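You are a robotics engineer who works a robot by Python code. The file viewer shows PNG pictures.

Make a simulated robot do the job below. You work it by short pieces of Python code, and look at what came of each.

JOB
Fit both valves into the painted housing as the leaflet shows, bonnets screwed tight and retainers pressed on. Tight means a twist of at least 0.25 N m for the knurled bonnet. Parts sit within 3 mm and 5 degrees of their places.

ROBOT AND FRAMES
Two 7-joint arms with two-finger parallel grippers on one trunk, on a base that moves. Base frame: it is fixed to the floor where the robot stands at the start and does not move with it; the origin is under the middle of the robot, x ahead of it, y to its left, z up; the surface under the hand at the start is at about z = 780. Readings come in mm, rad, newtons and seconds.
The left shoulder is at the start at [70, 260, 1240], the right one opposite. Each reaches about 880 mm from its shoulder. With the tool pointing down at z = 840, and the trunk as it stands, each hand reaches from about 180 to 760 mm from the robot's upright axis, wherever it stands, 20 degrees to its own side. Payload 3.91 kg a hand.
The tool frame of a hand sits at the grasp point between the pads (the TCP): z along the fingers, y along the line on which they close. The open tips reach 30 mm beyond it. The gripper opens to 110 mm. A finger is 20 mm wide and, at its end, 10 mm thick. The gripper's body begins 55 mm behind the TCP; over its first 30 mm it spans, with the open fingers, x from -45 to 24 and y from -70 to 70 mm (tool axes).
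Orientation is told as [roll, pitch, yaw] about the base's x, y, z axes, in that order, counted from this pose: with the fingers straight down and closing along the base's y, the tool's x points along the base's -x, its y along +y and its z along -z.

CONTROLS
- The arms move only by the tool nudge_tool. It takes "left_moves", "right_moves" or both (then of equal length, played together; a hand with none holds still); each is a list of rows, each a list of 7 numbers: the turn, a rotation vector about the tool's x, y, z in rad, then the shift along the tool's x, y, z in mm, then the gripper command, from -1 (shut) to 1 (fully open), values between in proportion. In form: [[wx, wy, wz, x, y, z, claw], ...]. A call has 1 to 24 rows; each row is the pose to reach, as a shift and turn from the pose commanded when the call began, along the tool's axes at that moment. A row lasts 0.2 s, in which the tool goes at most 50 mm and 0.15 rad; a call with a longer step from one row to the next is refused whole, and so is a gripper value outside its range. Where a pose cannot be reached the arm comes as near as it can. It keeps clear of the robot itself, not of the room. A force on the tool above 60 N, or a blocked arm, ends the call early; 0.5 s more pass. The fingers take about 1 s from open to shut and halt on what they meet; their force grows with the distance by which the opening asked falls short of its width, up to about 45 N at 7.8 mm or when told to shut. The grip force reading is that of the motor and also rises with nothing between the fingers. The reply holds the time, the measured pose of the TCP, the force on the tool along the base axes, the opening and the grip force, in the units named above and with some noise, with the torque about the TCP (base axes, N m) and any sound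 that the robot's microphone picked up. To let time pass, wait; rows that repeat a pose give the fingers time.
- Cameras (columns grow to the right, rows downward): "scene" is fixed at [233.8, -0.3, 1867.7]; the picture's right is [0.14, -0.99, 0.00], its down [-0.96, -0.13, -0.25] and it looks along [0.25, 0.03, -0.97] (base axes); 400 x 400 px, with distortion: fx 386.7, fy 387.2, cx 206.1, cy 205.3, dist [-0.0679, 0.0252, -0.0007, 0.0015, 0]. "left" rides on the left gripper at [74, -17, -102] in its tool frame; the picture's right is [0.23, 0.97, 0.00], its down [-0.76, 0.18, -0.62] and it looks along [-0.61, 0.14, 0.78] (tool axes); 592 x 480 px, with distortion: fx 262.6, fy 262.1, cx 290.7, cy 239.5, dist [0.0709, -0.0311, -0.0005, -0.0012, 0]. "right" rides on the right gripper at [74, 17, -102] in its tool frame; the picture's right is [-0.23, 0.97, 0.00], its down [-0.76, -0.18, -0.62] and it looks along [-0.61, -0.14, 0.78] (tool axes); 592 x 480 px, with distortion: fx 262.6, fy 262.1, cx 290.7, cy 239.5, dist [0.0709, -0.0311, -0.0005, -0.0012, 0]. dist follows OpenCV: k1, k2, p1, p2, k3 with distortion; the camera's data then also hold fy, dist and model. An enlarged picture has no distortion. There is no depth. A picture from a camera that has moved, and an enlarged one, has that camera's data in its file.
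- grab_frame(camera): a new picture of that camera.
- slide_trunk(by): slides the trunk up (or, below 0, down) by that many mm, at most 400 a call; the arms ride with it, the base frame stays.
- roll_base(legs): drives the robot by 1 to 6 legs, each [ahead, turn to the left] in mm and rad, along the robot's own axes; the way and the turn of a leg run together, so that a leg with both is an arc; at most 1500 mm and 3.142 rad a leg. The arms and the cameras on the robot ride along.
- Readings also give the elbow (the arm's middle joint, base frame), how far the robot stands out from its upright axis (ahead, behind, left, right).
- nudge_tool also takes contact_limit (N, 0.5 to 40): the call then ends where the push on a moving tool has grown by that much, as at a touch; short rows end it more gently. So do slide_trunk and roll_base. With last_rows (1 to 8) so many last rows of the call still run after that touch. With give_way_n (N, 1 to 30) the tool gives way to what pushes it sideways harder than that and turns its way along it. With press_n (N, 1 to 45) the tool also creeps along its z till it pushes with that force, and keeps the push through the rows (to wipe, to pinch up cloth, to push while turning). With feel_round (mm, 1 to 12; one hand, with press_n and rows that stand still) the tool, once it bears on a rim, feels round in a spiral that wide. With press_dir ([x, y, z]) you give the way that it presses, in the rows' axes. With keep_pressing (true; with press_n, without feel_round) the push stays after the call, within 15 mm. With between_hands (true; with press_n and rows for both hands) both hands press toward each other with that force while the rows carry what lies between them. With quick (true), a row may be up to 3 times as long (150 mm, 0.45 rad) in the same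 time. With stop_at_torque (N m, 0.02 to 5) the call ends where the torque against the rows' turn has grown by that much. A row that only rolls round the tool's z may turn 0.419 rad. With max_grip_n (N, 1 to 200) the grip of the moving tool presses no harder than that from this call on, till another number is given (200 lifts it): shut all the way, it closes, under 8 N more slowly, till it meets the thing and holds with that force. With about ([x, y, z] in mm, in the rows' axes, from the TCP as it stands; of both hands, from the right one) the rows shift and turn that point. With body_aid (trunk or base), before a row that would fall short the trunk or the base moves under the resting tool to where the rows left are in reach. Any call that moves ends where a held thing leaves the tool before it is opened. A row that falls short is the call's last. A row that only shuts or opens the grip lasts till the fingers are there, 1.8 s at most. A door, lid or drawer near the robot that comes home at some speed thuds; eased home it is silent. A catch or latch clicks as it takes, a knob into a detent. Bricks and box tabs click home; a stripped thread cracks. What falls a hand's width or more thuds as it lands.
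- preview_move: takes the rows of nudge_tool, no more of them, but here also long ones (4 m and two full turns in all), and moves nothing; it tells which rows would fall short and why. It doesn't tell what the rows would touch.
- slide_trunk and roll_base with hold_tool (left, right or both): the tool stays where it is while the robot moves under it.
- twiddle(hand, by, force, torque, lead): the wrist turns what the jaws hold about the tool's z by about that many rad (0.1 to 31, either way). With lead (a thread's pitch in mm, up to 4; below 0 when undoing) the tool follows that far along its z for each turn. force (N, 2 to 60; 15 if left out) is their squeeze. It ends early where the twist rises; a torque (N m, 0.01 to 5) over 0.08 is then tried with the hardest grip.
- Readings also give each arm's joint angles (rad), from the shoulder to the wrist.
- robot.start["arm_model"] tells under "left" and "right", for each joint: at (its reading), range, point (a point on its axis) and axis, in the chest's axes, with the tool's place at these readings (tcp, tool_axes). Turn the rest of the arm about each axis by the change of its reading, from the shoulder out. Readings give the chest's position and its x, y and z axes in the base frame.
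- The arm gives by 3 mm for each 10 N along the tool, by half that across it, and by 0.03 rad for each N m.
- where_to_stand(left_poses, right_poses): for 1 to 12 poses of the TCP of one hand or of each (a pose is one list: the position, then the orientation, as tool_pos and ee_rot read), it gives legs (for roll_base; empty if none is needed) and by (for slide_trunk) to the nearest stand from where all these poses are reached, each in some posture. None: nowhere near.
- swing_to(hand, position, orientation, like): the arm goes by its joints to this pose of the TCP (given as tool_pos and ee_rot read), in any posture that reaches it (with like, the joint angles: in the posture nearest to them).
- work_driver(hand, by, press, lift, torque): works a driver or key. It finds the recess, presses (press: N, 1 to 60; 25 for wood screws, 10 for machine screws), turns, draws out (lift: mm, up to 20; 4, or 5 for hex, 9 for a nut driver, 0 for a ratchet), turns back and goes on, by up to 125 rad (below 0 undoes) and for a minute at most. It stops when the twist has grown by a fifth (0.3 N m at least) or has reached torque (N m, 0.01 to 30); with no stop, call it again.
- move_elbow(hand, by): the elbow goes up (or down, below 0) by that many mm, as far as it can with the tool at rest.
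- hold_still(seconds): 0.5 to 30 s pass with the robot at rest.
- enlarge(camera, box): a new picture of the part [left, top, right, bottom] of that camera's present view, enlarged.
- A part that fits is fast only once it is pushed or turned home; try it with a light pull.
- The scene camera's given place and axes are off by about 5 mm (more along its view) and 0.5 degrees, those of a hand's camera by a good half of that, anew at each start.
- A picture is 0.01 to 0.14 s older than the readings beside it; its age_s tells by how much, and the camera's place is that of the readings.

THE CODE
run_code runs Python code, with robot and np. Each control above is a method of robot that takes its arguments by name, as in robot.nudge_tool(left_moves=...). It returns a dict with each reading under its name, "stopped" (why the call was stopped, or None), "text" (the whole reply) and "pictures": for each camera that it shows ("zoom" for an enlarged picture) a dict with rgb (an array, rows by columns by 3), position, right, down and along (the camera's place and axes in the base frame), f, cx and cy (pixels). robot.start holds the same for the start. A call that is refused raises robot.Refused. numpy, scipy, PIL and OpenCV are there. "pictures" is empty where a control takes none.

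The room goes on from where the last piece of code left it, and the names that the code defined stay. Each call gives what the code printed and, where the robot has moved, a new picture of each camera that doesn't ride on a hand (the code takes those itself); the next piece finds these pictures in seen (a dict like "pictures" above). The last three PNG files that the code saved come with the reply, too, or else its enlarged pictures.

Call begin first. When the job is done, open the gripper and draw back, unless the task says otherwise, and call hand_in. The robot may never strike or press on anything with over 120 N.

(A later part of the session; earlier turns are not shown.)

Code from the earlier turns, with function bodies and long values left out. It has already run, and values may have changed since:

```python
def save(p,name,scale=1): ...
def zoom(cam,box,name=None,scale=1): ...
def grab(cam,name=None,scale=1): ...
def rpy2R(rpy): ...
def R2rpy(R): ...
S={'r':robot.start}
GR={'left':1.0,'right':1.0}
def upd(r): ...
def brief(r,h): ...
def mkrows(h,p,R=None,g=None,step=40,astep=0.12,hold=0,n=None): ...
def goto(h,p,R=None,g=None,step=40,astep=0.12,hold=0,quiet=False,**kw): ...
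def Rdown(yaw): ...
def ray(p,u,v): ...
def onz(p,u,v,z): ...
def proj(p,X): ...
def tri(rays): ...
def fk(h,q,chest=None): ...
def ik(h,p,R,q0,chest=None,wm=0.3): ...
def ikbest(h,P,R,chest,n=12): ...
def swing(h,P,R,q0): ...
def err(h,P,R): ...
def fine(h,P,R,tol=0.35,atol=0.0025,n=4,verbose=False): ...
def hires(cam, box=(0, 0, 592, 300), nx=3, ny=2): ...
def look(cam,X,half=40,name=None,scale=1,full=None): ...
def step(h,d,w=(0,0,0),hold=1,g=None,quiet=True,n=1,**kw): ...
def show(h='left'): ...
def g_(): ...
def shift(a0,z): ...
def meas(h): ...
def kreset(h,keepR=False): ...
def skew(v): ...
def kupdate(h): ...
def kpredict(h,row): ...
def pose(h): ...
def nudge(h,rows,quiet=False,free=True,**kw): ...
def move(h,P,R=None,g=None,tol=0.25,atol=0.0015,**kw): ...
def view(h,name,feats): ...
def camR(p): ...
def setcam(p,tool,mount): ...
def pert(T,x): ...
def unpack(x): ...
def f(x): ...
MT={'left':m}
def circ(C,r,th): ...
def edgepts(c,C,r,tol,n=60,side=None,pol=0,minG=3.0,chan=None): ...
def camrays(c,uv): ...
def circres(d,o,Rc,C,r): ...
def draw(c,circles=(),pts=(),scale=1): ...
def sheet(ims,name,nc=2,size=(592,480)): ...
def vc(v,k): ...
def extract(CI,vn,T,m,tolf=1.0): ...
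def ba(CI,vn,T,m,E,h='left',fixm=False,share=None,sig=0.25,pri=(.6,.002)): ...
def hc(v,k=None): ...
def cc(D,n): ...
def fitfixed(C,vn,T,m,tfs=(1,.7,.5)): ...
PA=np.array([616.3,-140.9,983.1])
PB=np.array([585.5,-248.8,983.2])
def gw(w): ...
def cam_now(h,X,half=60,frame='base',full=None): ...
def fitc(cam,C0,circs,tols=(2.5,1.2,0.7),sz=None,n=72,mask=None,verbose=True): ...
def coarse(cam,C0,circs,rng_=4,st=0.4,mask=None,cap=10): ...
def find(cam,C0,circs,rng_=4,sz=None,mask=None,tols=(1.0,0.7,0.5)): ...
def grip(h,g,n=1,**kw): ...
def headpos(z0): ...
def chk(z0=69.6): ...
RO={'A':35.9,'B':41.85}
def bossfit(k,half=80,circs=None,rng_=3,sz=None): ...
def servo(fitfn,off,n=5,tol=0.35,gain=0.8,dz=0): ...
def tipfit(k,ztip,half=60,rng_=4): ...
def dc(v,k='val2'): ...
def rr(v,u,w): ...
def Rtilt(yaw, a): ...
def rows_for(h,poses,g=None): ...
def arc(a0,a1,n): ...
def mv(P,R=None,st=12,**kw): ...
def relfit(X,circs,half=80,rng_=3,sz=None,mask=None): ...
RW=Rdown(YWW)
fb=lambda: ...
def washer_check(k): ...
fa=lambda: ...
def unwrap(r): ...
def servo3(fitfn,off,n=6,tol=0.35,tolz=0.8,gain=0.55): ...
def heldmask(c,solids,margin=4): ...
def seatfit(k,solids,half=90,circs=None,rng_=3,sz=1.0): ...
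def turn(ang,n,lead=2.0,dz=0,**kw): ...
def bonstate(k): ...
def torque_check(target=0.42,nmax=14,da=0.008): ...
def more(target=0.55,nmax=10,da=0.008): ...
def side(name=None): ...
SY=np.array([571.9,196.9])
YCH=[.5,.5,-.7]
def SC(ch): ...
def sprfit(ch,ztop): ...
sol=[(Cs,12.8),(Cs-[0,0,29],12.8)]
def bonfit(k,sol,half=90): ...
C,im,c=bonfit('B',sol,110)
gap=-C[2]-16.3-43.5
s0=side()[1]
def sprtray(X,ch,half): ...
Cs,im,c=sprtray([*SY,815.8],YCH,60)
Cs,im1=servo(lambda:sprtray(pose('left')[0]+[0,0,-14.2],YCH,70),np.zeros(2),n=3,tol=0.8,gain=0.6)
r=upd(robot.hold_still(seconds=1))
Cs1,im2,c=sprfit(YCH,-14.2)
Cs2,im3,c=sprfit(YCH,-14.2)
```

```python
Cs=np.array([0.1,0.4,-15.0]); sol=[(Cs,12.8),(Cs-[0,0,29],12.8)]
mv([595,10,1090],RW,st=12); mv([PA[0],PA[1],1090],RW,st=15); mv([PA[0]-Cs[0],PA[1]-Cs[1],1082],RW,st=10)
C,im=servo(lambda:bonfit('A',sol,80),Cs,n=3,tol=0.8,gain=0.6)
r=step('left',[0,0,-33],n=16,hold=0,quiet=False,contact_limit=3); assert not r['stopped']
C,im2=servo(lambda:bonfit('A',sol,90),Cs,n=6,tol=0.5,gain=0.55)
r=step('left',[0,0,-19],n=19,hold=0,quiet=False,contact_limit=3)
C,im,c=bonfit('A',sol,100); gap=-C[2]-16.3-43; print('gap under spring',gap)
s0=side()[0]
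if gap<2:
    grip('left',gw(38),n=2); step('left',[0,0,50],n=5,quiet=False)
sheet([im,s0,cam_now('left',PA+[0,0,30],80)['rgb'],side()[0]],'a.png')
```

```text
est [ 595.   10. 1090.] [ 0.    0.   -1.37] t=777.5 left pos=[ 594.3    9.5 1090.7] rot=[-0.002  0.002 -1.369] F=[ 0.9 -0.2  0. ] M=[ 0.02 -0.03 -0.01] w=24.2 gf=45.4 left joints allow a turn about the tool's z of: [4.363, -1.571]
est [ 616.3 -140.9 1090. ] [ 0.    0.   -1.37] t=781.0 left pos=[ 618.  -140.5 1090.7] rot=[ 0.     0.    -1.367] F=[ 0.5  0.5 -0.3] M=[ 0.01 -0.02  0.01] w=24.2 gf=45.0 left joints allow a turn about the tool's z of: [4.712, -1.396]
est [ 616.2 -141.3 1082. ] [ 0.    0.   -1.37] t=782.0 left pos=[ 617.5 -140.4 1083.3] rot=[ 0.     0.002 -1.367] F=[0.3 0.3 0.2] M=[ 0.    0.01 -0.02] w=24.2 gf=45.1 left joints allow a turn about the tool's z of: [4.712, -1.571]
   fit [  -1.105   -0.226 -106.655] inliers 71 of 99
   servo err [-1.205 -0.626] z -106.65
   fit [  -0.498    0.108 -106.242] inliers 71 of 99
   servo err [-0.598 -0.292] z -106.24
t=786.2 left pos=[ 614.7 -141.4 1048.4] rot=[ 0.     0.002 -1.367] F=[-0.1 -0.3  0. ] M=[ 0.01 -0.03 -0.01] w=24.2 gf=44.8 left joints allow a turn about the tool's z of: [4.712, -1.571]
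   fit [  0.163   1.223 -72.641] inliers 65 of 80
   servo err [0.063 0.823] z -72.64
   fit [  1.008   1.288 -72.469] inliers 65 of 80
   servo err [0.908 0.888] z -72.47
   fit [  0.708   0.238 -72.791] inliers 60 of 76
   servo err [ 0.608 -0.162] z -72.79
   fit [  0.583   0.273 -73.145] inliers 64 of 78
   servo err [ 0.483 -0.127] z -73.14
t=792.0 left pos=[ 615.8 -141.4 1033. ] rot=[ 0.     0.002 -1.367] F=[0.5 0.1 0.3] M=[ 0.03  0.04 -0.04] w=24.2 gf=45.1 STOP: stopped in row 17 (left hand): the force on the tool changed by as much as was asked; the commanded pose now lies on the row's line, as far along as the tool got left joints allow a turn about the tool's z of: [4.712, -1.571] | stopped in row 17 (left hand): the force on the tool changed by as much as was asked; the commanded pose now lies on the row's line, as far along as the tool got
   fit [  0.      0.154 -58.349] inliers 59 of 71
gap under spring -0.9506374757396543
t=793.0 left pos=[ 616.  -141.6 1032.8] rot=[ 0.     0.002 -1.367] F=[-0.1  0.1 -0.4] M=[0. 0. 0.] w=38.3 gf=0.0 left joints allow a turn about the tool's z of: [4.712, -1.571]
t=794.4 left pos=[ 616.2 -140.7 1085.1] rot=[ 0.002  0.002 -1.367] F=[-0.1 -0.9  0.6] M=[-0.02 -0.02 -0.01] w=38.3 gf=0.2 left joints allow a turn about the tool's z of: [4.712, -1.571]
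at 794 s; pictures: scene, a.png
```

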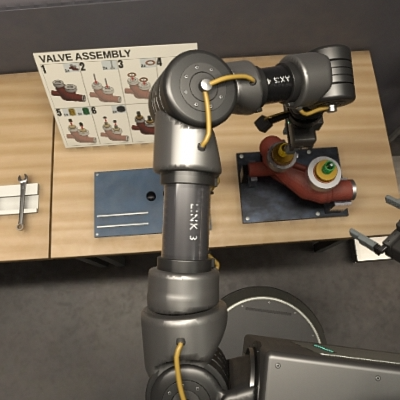

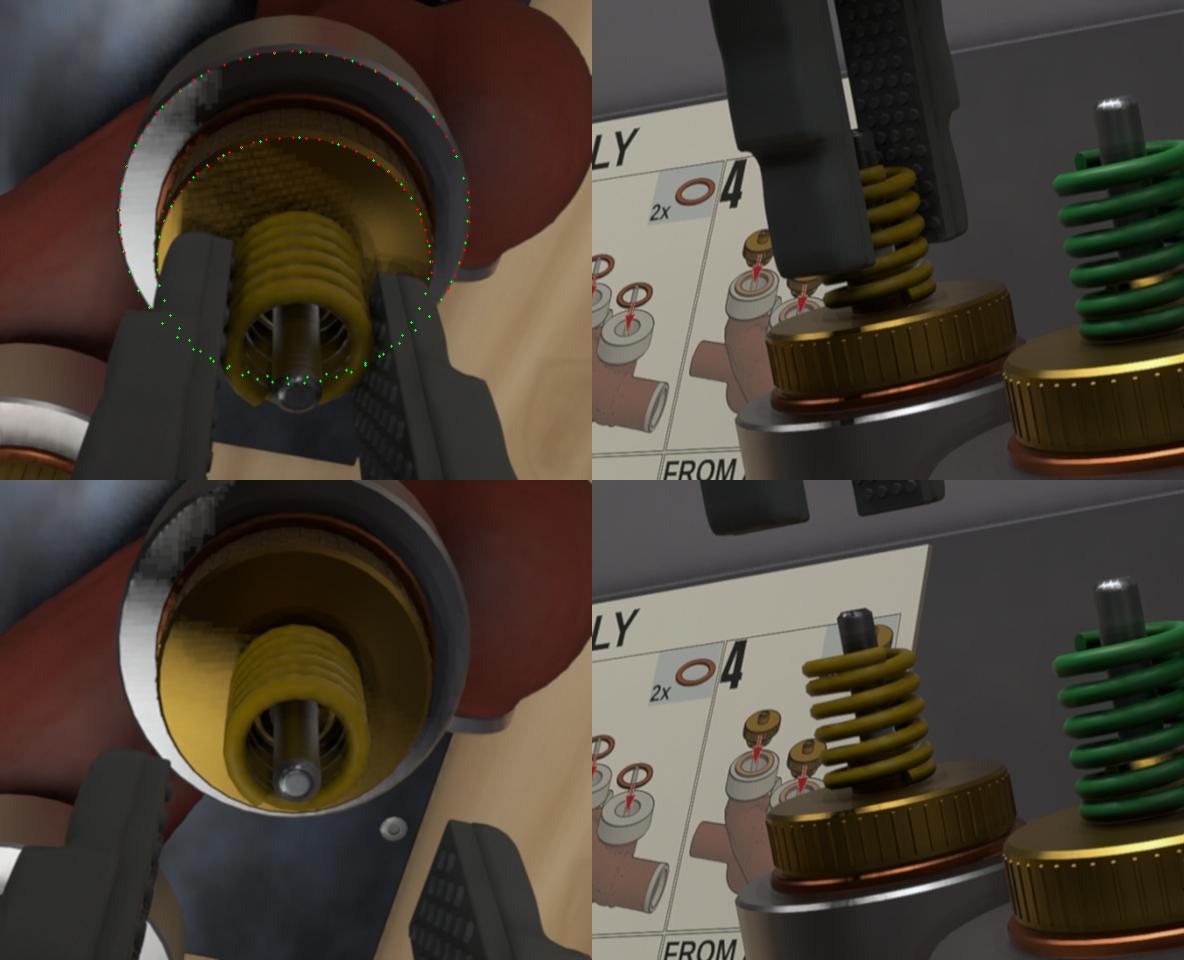

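```python
R1=np.array([515.5,201.2]); R2=np.array([529.5,153.9])
RC=[(0,13.86,1,None,1),(-10.5,13.86,1,None,-1)]
mv([590,-60,1110],RW,st=30)
move('left',[*R1,1030],RW,g=gw(40))
mv([*R1,845],RW,st=30)
Cr,im,c=relfit([*R1,797],RC,60,rng_=4,sz=0.7)
step('left',[Cr[0],Cr[1],Cr[2]+23.5],n=6,quiet=False,contact_limit=4)
Cr,im1=servo3(lambda:relfit(pose('left')[0]+[0,0,-22],RC,65,rng_=3,sz=1),np.array([0,0,-21.6]),n=6,tol=0.7,tolz=0.6,gain=0.55)
sheet([im,im1],'a.png'); show()
```

```text
est [ 590.  -60. 1110.] [ 0.    0.   -1.37] t=796.6 left pos=[ 590.1  -60.5 1109.9] rot=[ 0.005  0.    -1.37 ] F=[-0.1 -0.3  0.3] M=[-0.05 -0.02 -0.02] w=38.3 gf=0.0 left joints allow a turn about the tool's z of: [4.712, -1.396]
est [ 515.5  201.2 1030. ] [ 0.    0.   -1.37] t=799.9 left pos=[ 515.7  203.  1029.8] rot=[ 0.001 -0.001 -1.369] F=[0.4 0.7 0.2] M=[ 0.01 -0.03  0.03] w=40.3 gf=0.1 left joints allow a turn about the tool's z of: [4.014, -2.094]
est [515.5 201.2 845. ] [ 0.    0.   -1.37] t=802.3 left pos=[516.1 201.2 844.1] rot=[ 0.001 -0.001 -1.369] F=[-0.1 -0.2  0.6] M=[ 0.    0.   -0.03] w=40.3 gf=0.0 left joints allow a turn about the tool's z of: [3.84, -2.269]
   fit [ -0.863  -0.816 -48.18 ] inliers 70 of 74
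t=803.9 left pos=[514.9 197.9 818.4] rot=[-0.001 -0.001 -1.369] F=[ 0.9 -0.8  0.2] M=[ 0.    0.01 -0.02] w=40.3 gf=0.1 left joints allow a turn about the tool's z of: [3.84, -2.443]
   fit [  1.053   1.938 -22.495] inliers 68 of 74
   servo err [ 1.053  1.938 -0.895]
   fit [  0.489   0.537 -23.297] inliers 71 of 74
   servo err [ 0.489  0.537 -1.697]
   fit [  0.255  -0.318 -22.413] inliers 69 of 74
   servo err [ 0.255 -0.318 -0.813]
   fit [  0.356  -0.441 -22.324] inliers 70 of 74
   servo err [ 0.356 -0.441 -0.724]
   fit [ -0.265   0.047 -22.239] inliers 70 of 74
   servo err [-0.265  0.047 -0.639]
   fit [ -0.28    0.032 -22.258] inliers 69 of 74
   servo err [-0.28   0.032 -0.658]
806.4 [515.8 200.1 817.9] [-0.001  0.    -1.369] [ 1.312  0.89  -2.131  1.471 -0.799 -0.093  0.791]
at 806 s; pictures: scene, a.png
```

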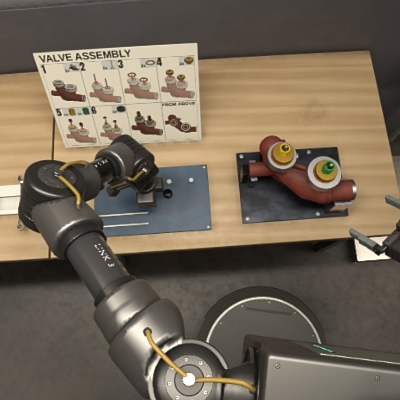

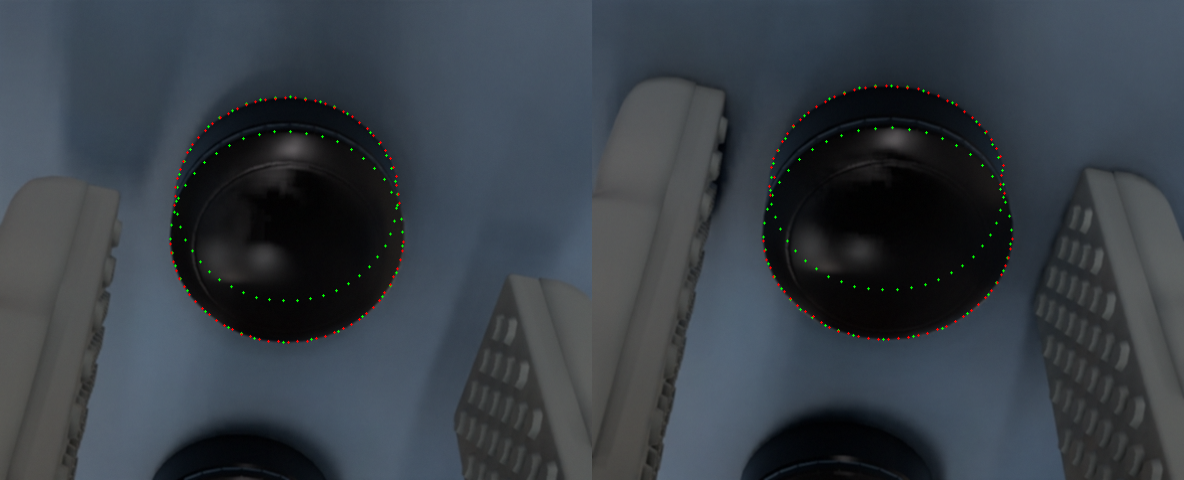

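```python
grip('left',-1,n=2)
step('left',[0,0,20],n=4,quiet=False)
r=upd(robot.hold_still(seconds=1)); brief(r,'left')
def retfit():
    tp,tR=pose('left'); full=grab('left'); tool=(np.zeros(3),tR); fc=setcam(full,tool,MT['left']); c=setcam(look('left',[0,0,-25],55,full=fc),tool,MT['left'])
    C,im=find(c,[0,0,-22.2],RC,rng_=2,sz=0.7,mask=heldmask(c,[],1)); return C,im,c
Cr1,im,c=retfit()
mv([560,30,870],RW,st=15)
Cr2,im1,c=retfit(); Cr=(Cr1+Cr2)/2
sol=[(Cr+[0,0,1.5],13.9),(Cr-[0,0,10.5],13.9)]
mv([555,10,1085],RW,st=12); mv([550,-190,1085],RW,st=15); mv([PB[0]-Cr[0],PB[1]-Cr[1],1078],RW,st=10)
mv([PB[0]-Cr[0],PB[1]-Cr[1],1031.4+32.7+3],RW,st=6,contact_limit=3)
sol2=sol+[(np.array([0,0,-(32.7+3+40)]),13.5)]
C,im2=servo(lambda:bonfit('B',sol2,100),Cr,n=6,tol=0.45,gain=0.55)
sheet([im,im1,im2,side()[1]],'a.png')
```

```text
t=807.4 left pos=[515.9 199.8 818. ] rot=[-0.001  0.    -1.369] F=[-0.6  0.5  3.2] M=[ 0.01  0.01 -0.03] w=26.8 gf=45.3 left joints allow a turn about the tool's z of: [3.84, -2.443]
t=808.5 left pos=[516.7 200.7 837.4] rot=[-0.001  0.    -1.369] F=[ 0.4 -0.2 -0.2] M=[ 0.    0.03 -0.01] w=26.8 gf=45.3 left joints allow a turn about the tool's z of: [3.84, -2.269]
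t=809.5 left pos=[516.7 200.5 837. ] rot=[-0.001  0.    -1.369] F=[0.1 0.8 0. ] M=[ 0.    0.03 -0.03] w=26.8 gf=45.2 
   fit [  0.217   0.369 -22.51 ] inliers 53 of 54
est [560.127  29.949 870.039] [-0.   -0.   -1.37] t=812.4 left pos=[560.6  29.7 870.2] rot=[-0.001  0.    -1.369] F=[-0.6 -0.7 -0.7] M=[0.01 0.02 0.03] w=26.8 gf=44.8 left joints allow a turn about the tool's z of: [4.363, -1.92]
   fit [  0.202   0.414 -22.346] inliers 50 of 53
est [ 554.971   10.08  1085.005] [-0.   -0.   -1.37] t=816.4 left pos=[ 554.8   10.3 1085. ] rot=[-0.001  0.    -1.369] F=[ 0.2 -0.5  0.1] M=[-0.01 -0.02  0.  ] w=26.8 gf=45.0 left joints allow a turn about the tool's z of: [4.538, -1.571]
est [ 550. -190. 1085.] [ 0.    0.   -1.37] t=820.2 left pos=[ 550.4 -190.5 1084.7] rot=[ 0.    0.   -1.37] F=[ 0.4 -0.4 -1.1] M=[ 0.04 -0.04  0.01] w=26.8 gf=45.1 left joints allow a turn about the tool's z of: [5.061, -1.222]
est [ 585.29  -249.191 1078.   ] [ 0.    0.   -1.37] t=822.6 left pos=[ 586.2 -248.8 1079.2] rot=[ 0.    0.   -1.37] F=[-0.7 -0.1 -0.6] M=[0.02 0.04 0.03] w=26.8 gf=45.3 left joints allow a turn about the tool's z of: [5.061, -1.396]
est [ 585.29  -249.191 1067.1  ] [ 0.    0.   -1.37] t=824.0 left pos=[ 585.3 -250.5 1069.5] rot=[ 0.    0.   -1.37] F=[-0.1  0.6 -0.4] M=[ 0.   -0.03  0.  ] w=26.8 gf=45.2 left joints allow a turn about the tool's z of: [5.061, -1.396]
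   fit [ -0.085   0.387 -92.266] inliers 77 of 91
   servo err [-0.295 -0.005] z -92.27
at 824 s; pictures: scene, a.png
```

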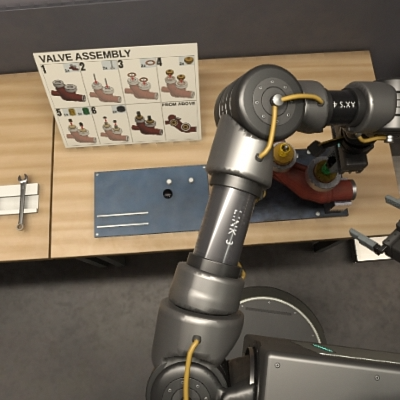

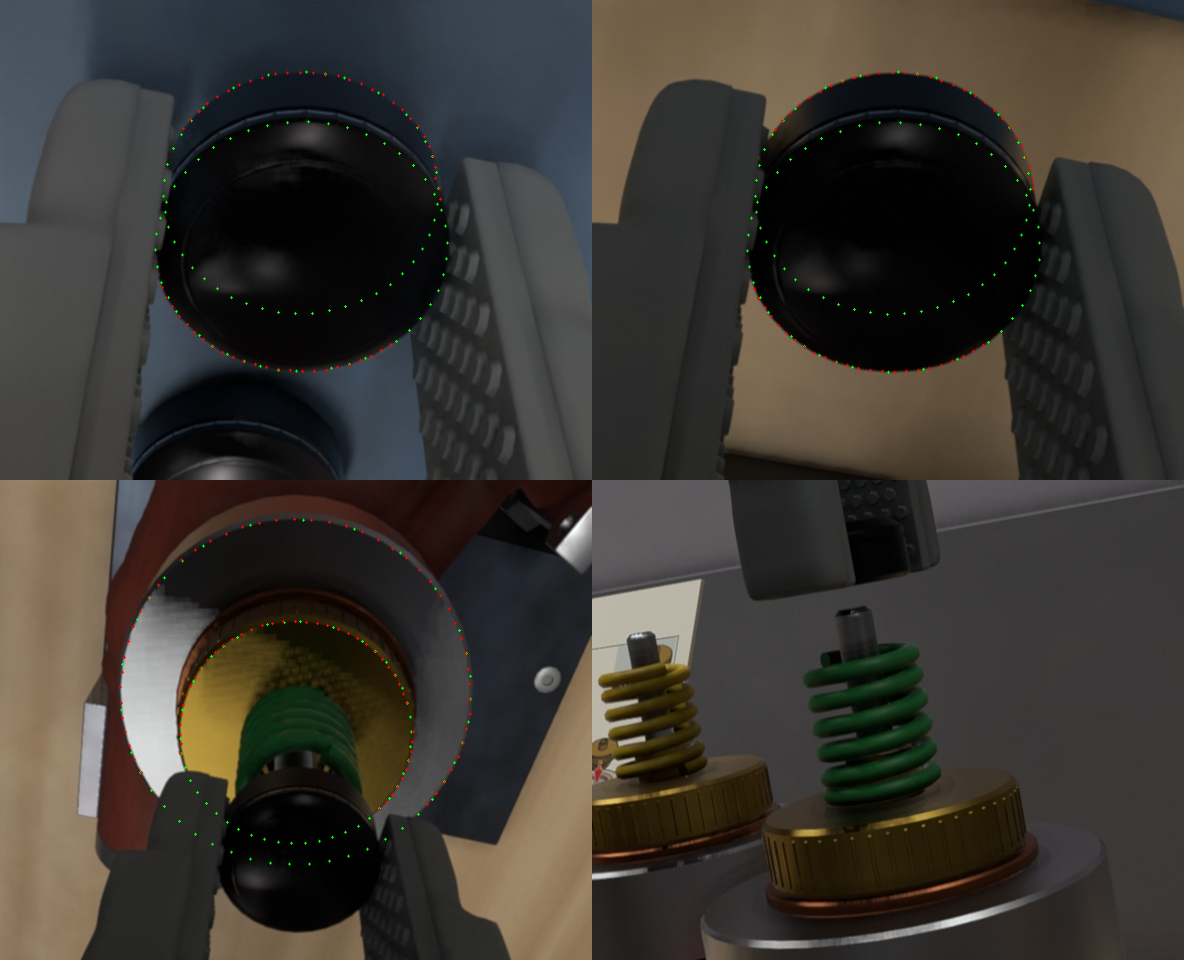

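```python
r=step('left',[0,0,-15],n=20,hold=0,quiet=False,contact_limit=4)
r=upd(robot.hold_still(seconds=0.6)); brief(r,'left')
C,im,c=bonfit('B',sol2,100); print('TCP over face',-C[2],'err',C[:2]-Cr[:2])
sheet([im,side()[1]],'a.png')
```

```text
t=827.0 left pos=[ 585.8 -249.1 1062.2] rot=[ 0.    -0.001 -1.371] F=[ 1.  -0.6  1.4] M=[-0.04  0.01  0.04] w=26.8 gf=44.6 STOP: stopped in row 12 (left hand): the force on the tool changed by as much as was asked; the commanded pose now lies on the row's line, as far along as the tool got left joints allow a turn about the tool's z of: [5.061, -1.396] | stopped in row 12 (left hand): the force on the tool changed by as much as was asked; the commanded pose now lies on the row's line, as far along as the tool got
t=827.5 left pos=[ 585.7 -249.1 1062.2] rot=[ 0.    -0.001 -1.371] F=[ 1.2 -1.9  0.2] M=[-0.02  0.01  0.01] w=26.8 gf=45.2 
   fit [  0.349  -0.032 -85.712] inliers 69 of 84
TCP over face 85.71245432367121 err [ 0.139 -0.423]
at 828 s; pictures: scene, a.png
```

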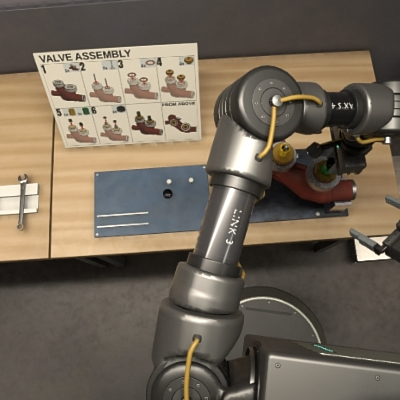

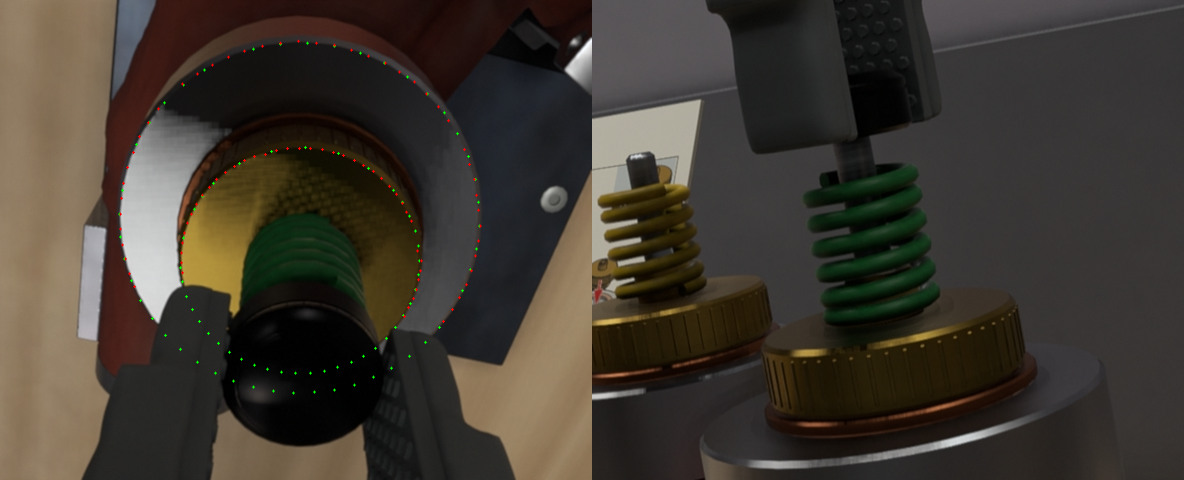

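```python
def presslog(n,dz=1.5,fmax=32):
    for i in range(n):
        r=nudge('left',[[0,0,0,0,0,dz,GR['left']]]*3,quiet=True,free=False)
        snd=[l for l in r['text'].split('\n') if 'heard' in l]
        print(i,np.array(r['left_tool_pos']),np.array(r['left_wrist_force']),r['left_gripper_width'],snd,r['stopped'])
        if r['left_wrist_force'][2]>fmax or r['stopped']: break
presslog(14)
C,im,c=bonfit('B',sol2,100); print('TCP over face',-C[2],'err',C[:2]-Cr[:2])
Cr3,im1,c=retfit()
sheet([im,side()[1]],'a.png')
```

```text
0 [ 585.6 -249.1 1062.2] [ 2. -2.  3.] 26.8 [] None
1 [ 584.1 -249.4 1058.7] [ 1.8 -1.3 -1.3] 26.8 [] None
2 [ 585.5 -248.5 1055.4] [ 0.5 -2.4  1.2] 26.8 [] None
3 [ 585.6 -249.1 1054.3] [ 0.  -2.9  0.4] 26.8 [] None
4 [ 584.4 -249.9 1054.9] [ 0.4 -1.6  2.7] 26.8 ['heard: snap'] None
5 [ 584.4 -249.9 1054.8] [-0.1 -1.6  7.6] 26.8 [] None
6 [ 584.6 -249.8 1054.8] [-0.9 -1.8  9.9] 26.8 [] None
7 [ 584.4 -249.9 1054.8] [-0.1 -0.7 13.7] 26.8 [] None
8 [ 584.3 -249.9 1054.8] [ 0.7 -1.8 15.3] 26.8 [] None
9 [ 584.  -249.9 1054.8] [ 2.8 -1.4 20.7] 26.8 [] None
10 [ 584.1 -250.4 1054.8] [ 3.1 -0.2 24.4] 26.8 [] None
11 [ 584.8 -250.  1053.7] [ 0.9 -0.7 23.2] 26.8 [] None
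12 [ 585.4 -250.1 1052.3] [ 0.   0.4 23.4] 26.8 [] None
13 [ 584.7 -249.9 1050.6] [ 0.7 -0.3 24.4] 26.8 [] None
   fit [ -0.975   1.821 -70.635] inliers 34 of 68
TCP over face 70.63515630835136 err [-1.185  1.43 ]
   fit [  0.244   0.225 -18.286] inliers 32 of 41
at 837 s; pictures: scene, a.png
```

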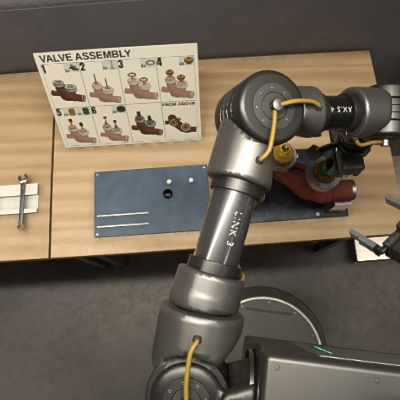

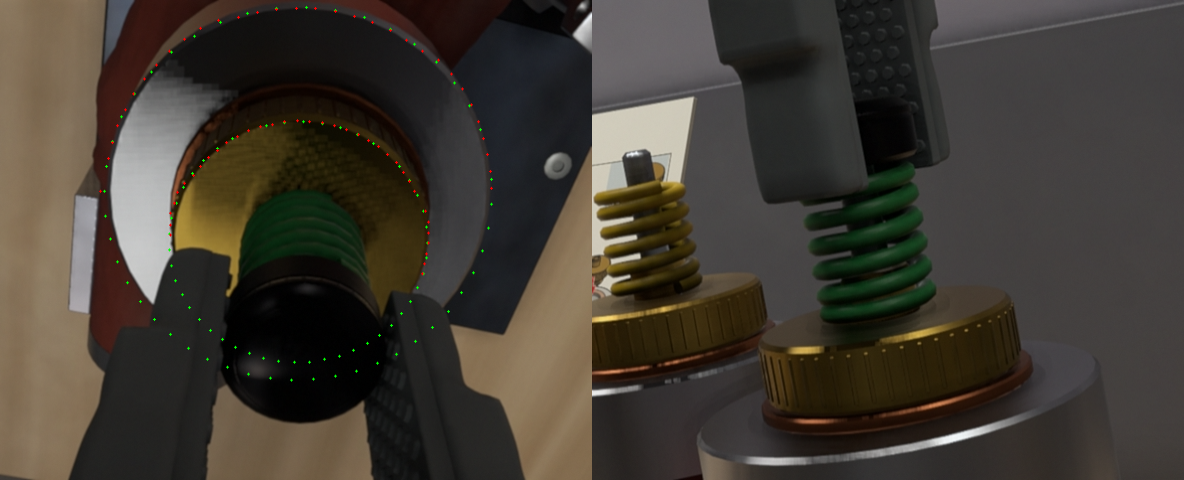

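```python
def unload():
    for i in range(6):
        f=S['r']['left_wrist_force'][2]
        if f<1.5: break
        r=nudge('left',[[0,0,0,0,0,-min(4,max(0.5,f*0.3)),GR['left']]]*3,quiet=True,free=False); print('  unload',r['left_tool_pos'],r['left_wrist_force'])
    kreset('left',True)
unload()
def pulltest(n=9):
    z0=S['r']['left_tool_pos'][2]; k=0
    for i in range(n):
        r=nudge('left',[[0,0,0,0,0,-1.0,GR['left']]]*4,quiet=True,free=False); k+=1
        print('  pull',round(r['left_tool_pos'][2]-z0,1),r['left_wrist_force'],[l for l in r['text'].split('\n') if 'heard' in l])
        if r['left_wrist_force'][2]<-3.5: break
    return k
k=pulltest()
s1=side()[1]
sheet([s1],'a.png')
```

```text
unload [584.9, -249.8, 1050.6] [-0.3, -0.7, 18.0]
  unload [584.9, -249.7, 1050.6] [1.0, -2.4, 6.5]
  unload [584.8, -249.7, 1050.6] [2.3, -3.0, 2.4]
  unload [584.8, -249.6, 1050.7] [2.1, -3.5, 3.1]
  unload [584.8, -249.7, 1050.7] [1.9, -2.4, -1.4]
  pull 0.7 [1.5, -2.9, -2.7] []
  pull 1.2 [1.7, -1.1, -1.6] []
  pull 3.4 [3.0, -2.1, -2.2] []
  pull 3.5 [2.1, -0.9, -1.7] []
  pull 5.5 [2.1, -1.7, -2.4] []
  pull 5.6 [2.7, -2.0, -2.6] []
  pull 7.3 [1.3, -0.1, -2.2] []
  pull 8.0 [0.4, -0.3, -2.2] []
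  pull 8.4 [1.0, 0.0, -3.7] []
at 849 s; pictures: scene, a.png
```

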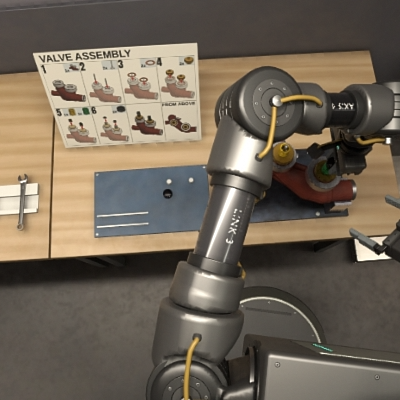

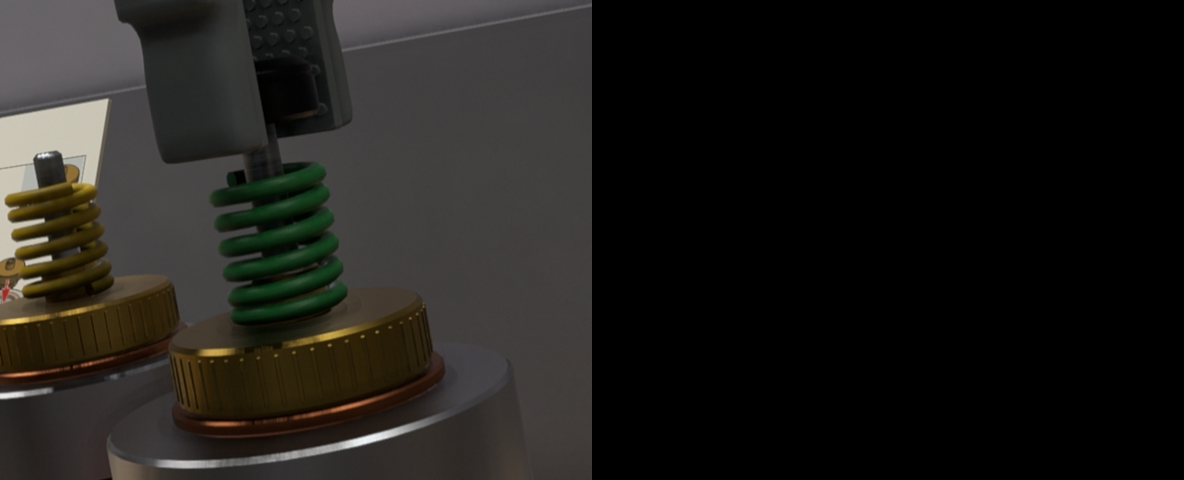

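```python
r=step('left',[0.3,-0.3,-11],n=14,hold=0,quiet=False,contact_limit=7)
print(S['r']['left_tool_pos'])
grip('left',gw(42),n=2); step('left',[0,0,45],n=5,quiet=False)
s1=side()[1]; t1=cam_now('left',PB+[0,0,40],80)['rgb']
mv([560,-200,1115],RW,st=30)
RY=Rdown(-0.85)
move('left',[*R2,1030],RY,g=gw(38))
mv([*R2,845],RY,st=30)
Cr,im,c=relfit([*R2,797],RC,60,rng_=4,sz=0.7)
step('left',[Cr[0],Cr[1],Cr[2]+24],n=6,quiet=False,contact_limit=4)
Cr,im1=servo3(lambda:relfit(pose('left')[0]+[0,0,-22.5],RC,65,rng_=3,sz=1),np.array([0,0,-22.7]),n=6,tol=0.7,tolz=0.6,gain=0.55)
sheet([s1,t1,im,im1],'a.png'); show()
```

```text
t=851.9 left pos=[ 585.4 -248.8 1051.8] rot=[ 0.     0.001 -1.37 ] F=[0.1 0.2 3. ] M=[0.04 0.03 0.03] w=26.8 gf=44.8 left joints allow a turn about the tool's z of: [5.061, -1.396]
[585.4, -248.8, 1051.8]
t=852.9 left pos=[ 584.8 -250.  1050.2] rot=[ 0.     0.003 -1.37 ] F=[ 0.3  0.2 -1.3] M=[-0.01 -0.03 -0.01] w=41.7 gf=0.1 left joints allow a turn about the tool's z of: [5.061, -1.396]
t=854.4 left pos=[ 584.6 -251.  1095.7] rot=[ 0.     0.003 -1.37 ] F=[-0.1 -0.5  0.4] M=[ 0.01  0.02 -0.01] w=41.7 gf=0.1 left joints allow a turn about the tool's z of: [5.061, -1.396]
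est [ 560. -200. 1115.] [ 0.    0.   -1.37] t=857.1 left pos=[ 559.9 -199.8 1115.6] rot=[ 0.     0.003 -1.37 ] F=[0.5 0.  0. ] M=[0.05 0.02 0.02] w=41.7 gf=0.0 left joints allow a turn about the tool's z of: [5.061, -1.222]
est [ 529.633  154.053 1029.94 ] [ 0.   -0.   -0.85] t=860.6 left pos=[ 529.8  154.5 1029.8] rot=[ 0.001 -0.001 -0.852] F=[ 0.6 -0.8  0.7] M=[-0.04  0.01  0.  ] w=38.0 gf=0.0 left joints allow a turn about the tool's z of: [4.712, -1.396]
est [529.5 153.9 845. ] [ 0.    0.   -0.85] t=864.0 left pos=[531.  153.1 846.4] rot=[ 0.001 -0.001 -0.852] F=[0.4 0.2 1. ] M=[ 0.02  0.01 -0.01] w=38.0 gf=0.1 left joints allow a turn about the tool's z of: [4.538, -1.571]
   fit [ -1.324  -0.454 -50.262] inliers 67 of 74
t=865.6 left pos=[529.6 152.1 819.7] rot=[ 0.001 -0.001 -0.852] F=[0.1 0.1 0.1] M=[0.   0.01 0.04] w=38.0 gf=0.1 left joints allow a turn about the tool's z of: [4.538, -1.745]
   fit [  0.393   0.055 -24.204] inliers 63 of 72
   servo err [ 0.393  0.055 -1.504]
   fit [  0.375   0.231 -24.035] inliers 64 of 72
   servo err [ 0.375  0.231 -1.335]
   fit [  0.108  -0.149 -22.777] inliers 62 of 72
   servo err [ 0.108 -0.149 -0.077]
866.7 [529.2 152.  818.2] [ 0.001 -0.001 -0.852] [ 1.328  0.792 -2.147  1.491 -0.81  -0.117  1.422]
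at 867 s; pictures: scene, a.png
```

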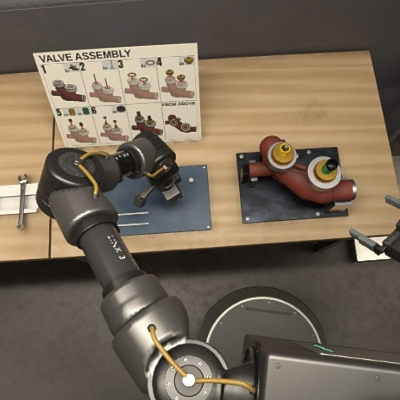

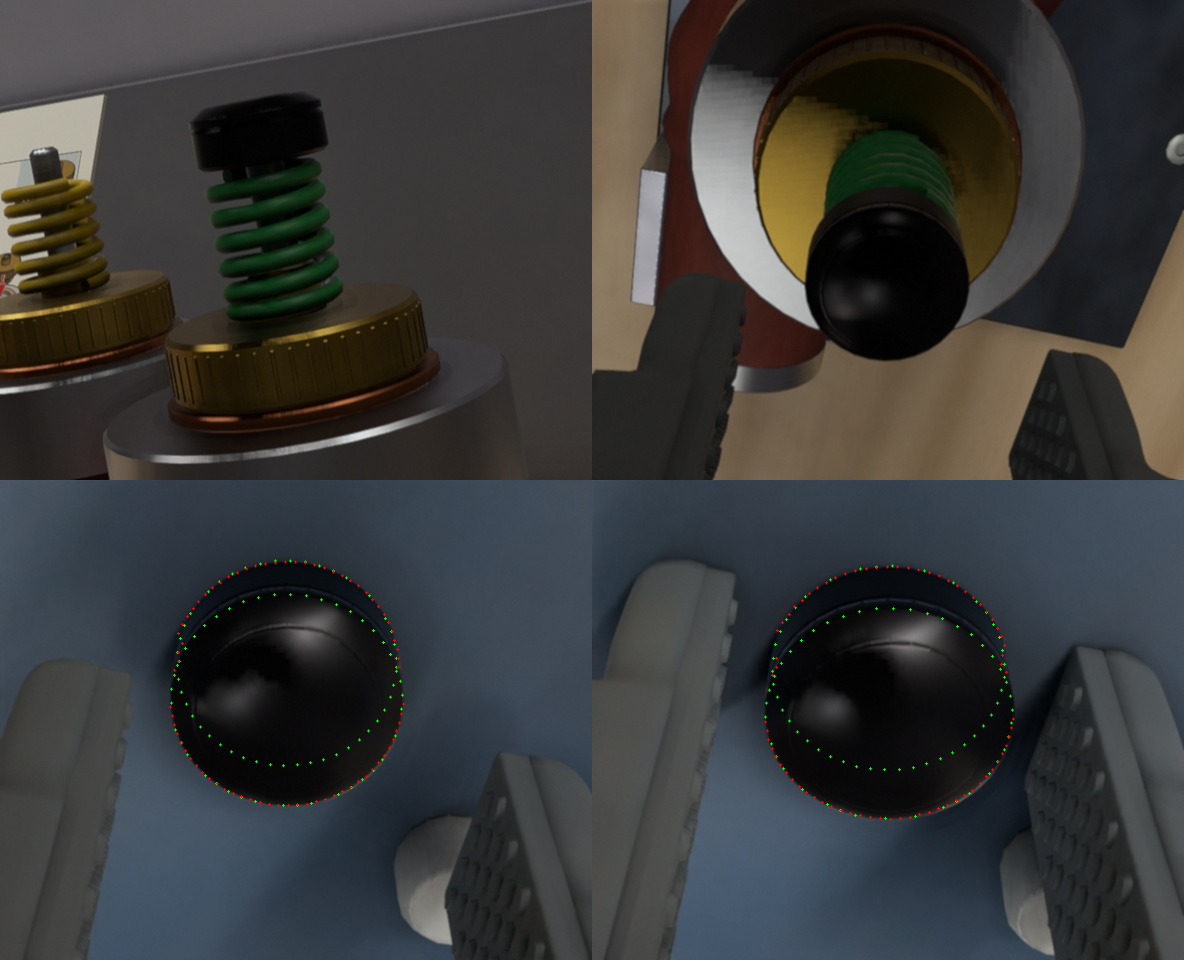

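```python
grip('left',-1,n=2)
step('left',[0,0,22],n=4,quiet=False)
r=upd(robot.hold_still(seconds=1)); brief(r,'left')
mv([560,60,870],RW,st=12,astep=0.07)
Cr1,im,c=retfit()
mv([575,25,880],RW,st=15)
Cr2,im1,c=retfit(); Cr=(Cr1+Cr2)/2
sol=[(Cr+[0,0,1.5],13.9),(Cr-[0,0,10.5],13.9)]; sol2=sol+[(np.array([0,0,-(32.7+3+40)]),13.5)]
mv([595,10,1085],RW,st=12); mv([PA[0]-Cr[0],PA[1]-Cr[1],1083],RW,st=15)
mv([PA[0]-Cr[0],PA[1]-Cr[1],1031.4+32.7+2.5],RW,st=6,contact_limit=3)
C,im2=servo(lambda:bonfit('A',sol2,90),Cr,n=6,tol=0.45,gain=0.55)
sheet([im,im1,im2,side()[0]],'a.png')
```

```text
t=867.4 left pos=[529.3 152.  818.3] rot=[ 0.001 -0.001 -0.852] F=[-0.4  0.4  0.7] M=[ 0.   -0.04 -0.02] w=26.4 gf=45.7 left joints allow a turn about the tool's z of: [4.538, -1.745]
t=868.6 left pos=[530.  153.8 840.9] rot=[ 0.001 -0.002 -0.852] F=[ 0.2  0.  -0.5] M=[ 0.    0.03 -0.02] w=26.4 gf=44.8 left joints allow a turn about the tool's z of: [4.538, -1.745]
t=869.6 left pos=[530.1 153.8 840.7] rot=[ 0.001 -0.001 -0.852] F=[ 0.2 -0.1  0.1] M=[0.01 0.04 0.01] w=26.4 gf=44.9 
est [560.037  60.091 870.032] [ 0.    0.   -1.37] t=871.9 left pos=[560.2  60.5 870.2] rot=[ 0.     0.001 -1.37 ] F=[-0.6  0.9  0.5] M=[0.03 0.01 0.02] w=26.4 gf=45.0 left joints allow a turn about the tool's z of: [4.189, -1.92]
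   fit [  0.27    0.035 -22.256] inliers 49 of 50
est [575.032  25.073 880.134] [ 0.    0.   -1.37] t=873.0 left pos=[575.1  25.4 880.8] rot=[ 0.002  0.001 -1.368] F=[-1.2 -0.3  0.5] M=[0.02 0.01 0.05] w=26.4 gf=45.0 left joints allow a turn about the tool's z of: [4.363, -1.92]
   fit [  0.286   0.002 -22.296] inliers 49 of 52
est [ 595.073    9.87  1085.074] [-0.    0.   -1.37] t=877.0 left pos=[ 595.3    9.5 1085.4] rot=[ 0.     0.001 -1.37 ] F=[-0.8 -0.2 -1.4] M=[-0.03  0.01 -0.01] w=26.4 gf=45.0 left joints allow a turn about the tool's z of: [4.363, -1.571]
est [ 616.022 -140.918 1083.   ] [ 0.    0.   -1.37] t=880.2 left pos=[ 618.1 -140.5 1082.5] rot=[ 0.     0.001 -1.37 ] F=[ 0.5 -0.4  0.2] M=[-0.02 -0.01  0.03] w=26.4 gf=45.1 left joints allow a turn about the tool's z of: [4.712, -1.571]
est [ 616.022 -140.918 1066.6  ] [ 0.    0.   -1.37] t=881.8 left pos=[ 615.2 -140.5 1065.7] rot=[ 0.     0.001 -1.37 ] F=[ 0.2  0.6 -0.5] M=[ 0.    0.02 -0.01] w=26.4 gf=44.7 left joints allow a turn about the tool's z of: [4.712, -1.571]
   fit [  0.388   0.34  -90.584] inliers 69 of 90
   servo err [0.11  0.322] z -90.58
at 882 s; pictures: scene, a.png
```

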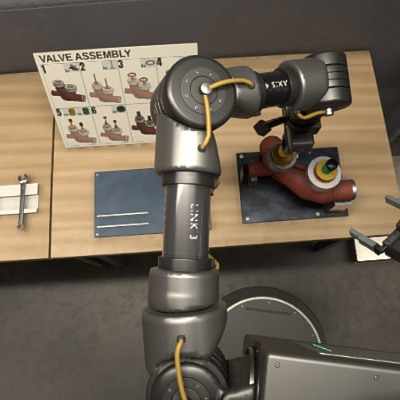

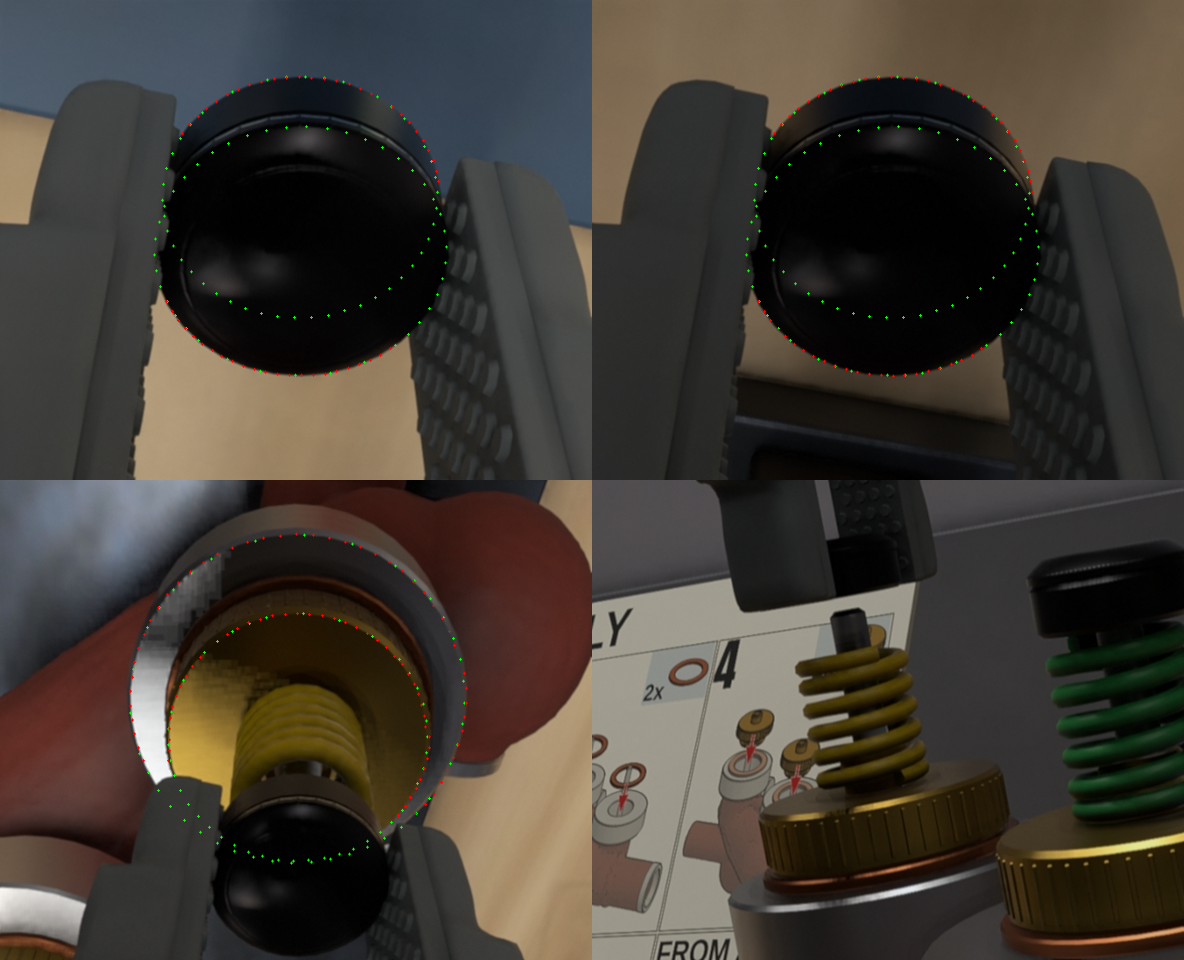

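```python
r=step('left',[0,0,-7],n=10,hold=0,quiet=False,contact_limit=4)
presslog(13,dz=1.5,fmax=17)
s1=side()[0]
Cr3,im1,c=retfit()
sheet([s1,im1],'a.png')
```

```text
t=884.2 left pos=[ 616.3 -140.7 1059.3] rot=[ 0.002  0.001 -1.368] F=[ 0.2  1.  -0.2] M=[-0.04 -0.02 -0.02] w=26.4 gf=45.3 left joints allow a turn about the tool's z of: [4.712, -1.571]
0 [ 615.5 -141.7 1058.6] [-0.2  0.8 -1.7] 26.4 [] None
1 [ 615.9 -142.  1056.5] [-0.1  0.4 -0.9] 26.4 [] None
2 [ 615.3 -141.  1054.6] [ 1.8 -0.5  1. ] 26.4 [] None
3 [ 615.7 -141.2 1054.9] [3.  1.3 4.9] 26.4 ['heard: snap'] None
4 [ 615.8 -141.1 1054.9] [2.1 0.  7. ] 26.4 [] None
5 [ 615.8 -141.1 1054.9] [ 2.2 -1.2  9.7] 26.4 [] None
6 [ 615.7 -141.1 1054.8] [ 2.6 -0.2 11.6] 26.4 [] None
7 [ 615.7 -141.2 1054.8] [ 3.1  0.6 17.3] 26.4 [] None
   fit [  0.332  -0.213 -22.739] inliers 46 of 49
at 890 s; pictures: scene, a.png
```

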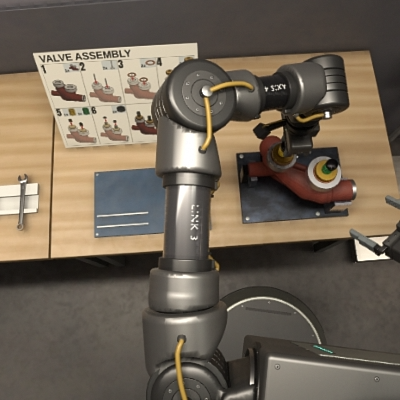

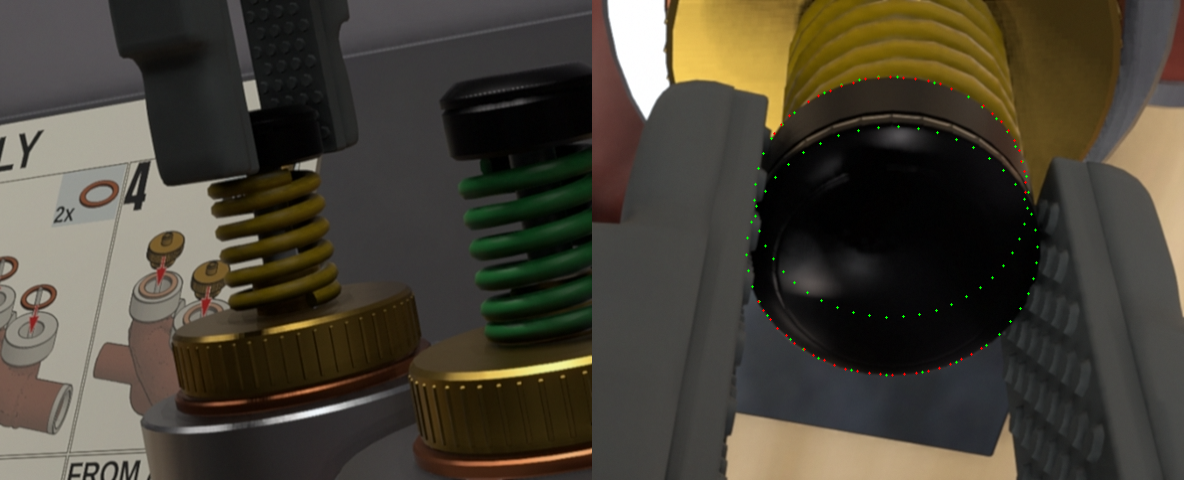

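```python
unload()
k=pulltest(10)
s0=side()[0]
r=step('left',[0.3,0,-(k+2.5)],n=14,hold=0,quiet=False,contact_limit=7)
grip('left',gw(44),n=2); step('left',[0,0,50],n=5,quiet=False)
r=upd(robot.hold_still(seconds=2)); brief(r,'left')
ims=side()
sheet([s0,cam_now('left',PA+[0,0,40],80)['rgb']]+ims,'a.png')
```

```text
unload [615.7, -141.1, 1054.9] [3.4, -0.4, 8.2]
  unload [616.0, -140.7, 1054.7] [1.0, -1.7, 2.4]
  unload [616.1, -140.6, 1054.7] [-0.5, -1.5, 3.0]
  unload [616.2, -140.5, 1054.7] [0.6, -2.1, 0.5]
  pull 0.1 [1.8, -0.4, -1.1] []
  pull 2.3 [0.4, -0.8, -0.8] []
  pull 4.0 [1.0, -2.9, -1.5] []
  pull 4.5 [0.3, -1.9, -2.3] []
  pull 5.9 [2.0, -2.2, -1.8] []
  pull 7.7 [2.2, 0.0, -3.4] []
  pull 8.3 [1.6, -2.1, -2.5] []
  pull 9.1 [0.9, -0.4, -1.3] []
  pull 9.2 [2.0, -1.0, -2.2] []
  pull 9.7 [0.5, 0.4, -5.0] []
t=905.0 left pos=[ 615.5 -141.6 1055.7] rot=[ 0.001 -0.002 -1.367] F=[ 0.6 -0.9  3.6] M=[-0.02 -0.05  0.  ] w=26.4 gf=45.3 left joints allow a turn about the tool's z of: [4.712, -1.571]
t=906.4 left pos=[ 615.9 -141.8 1055.5] rot=[-0.001  0.001 -1.373] F=[-0.6  0.8  0.7] M=[ 0.02  0.03 -0.01] w=43.4 gf=0.1 left joints allow a turn about the tool's z of: [4.712, -1.571]
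t=907.9 left pos=[ 614.  -141.4 1103.1] rot=[-0.001  0.001 -1.371] F=[-0.5  0.   0.1] M=[ 0.01  0.   -0.01] w=43.4 gf=0.0 left joints allow a turn about the tool's z of: [4.712, -1.396]
t=909.9 left pos=[ 614.1 -141.8 1103.5] rot=[-0.001  0.001 -1.373] F=[-0.3  0.8  1.6] M=[-0.03  0.05  0.05] w=43.4 gf=0.1
at 910 s; pictures: scene, a.png
```

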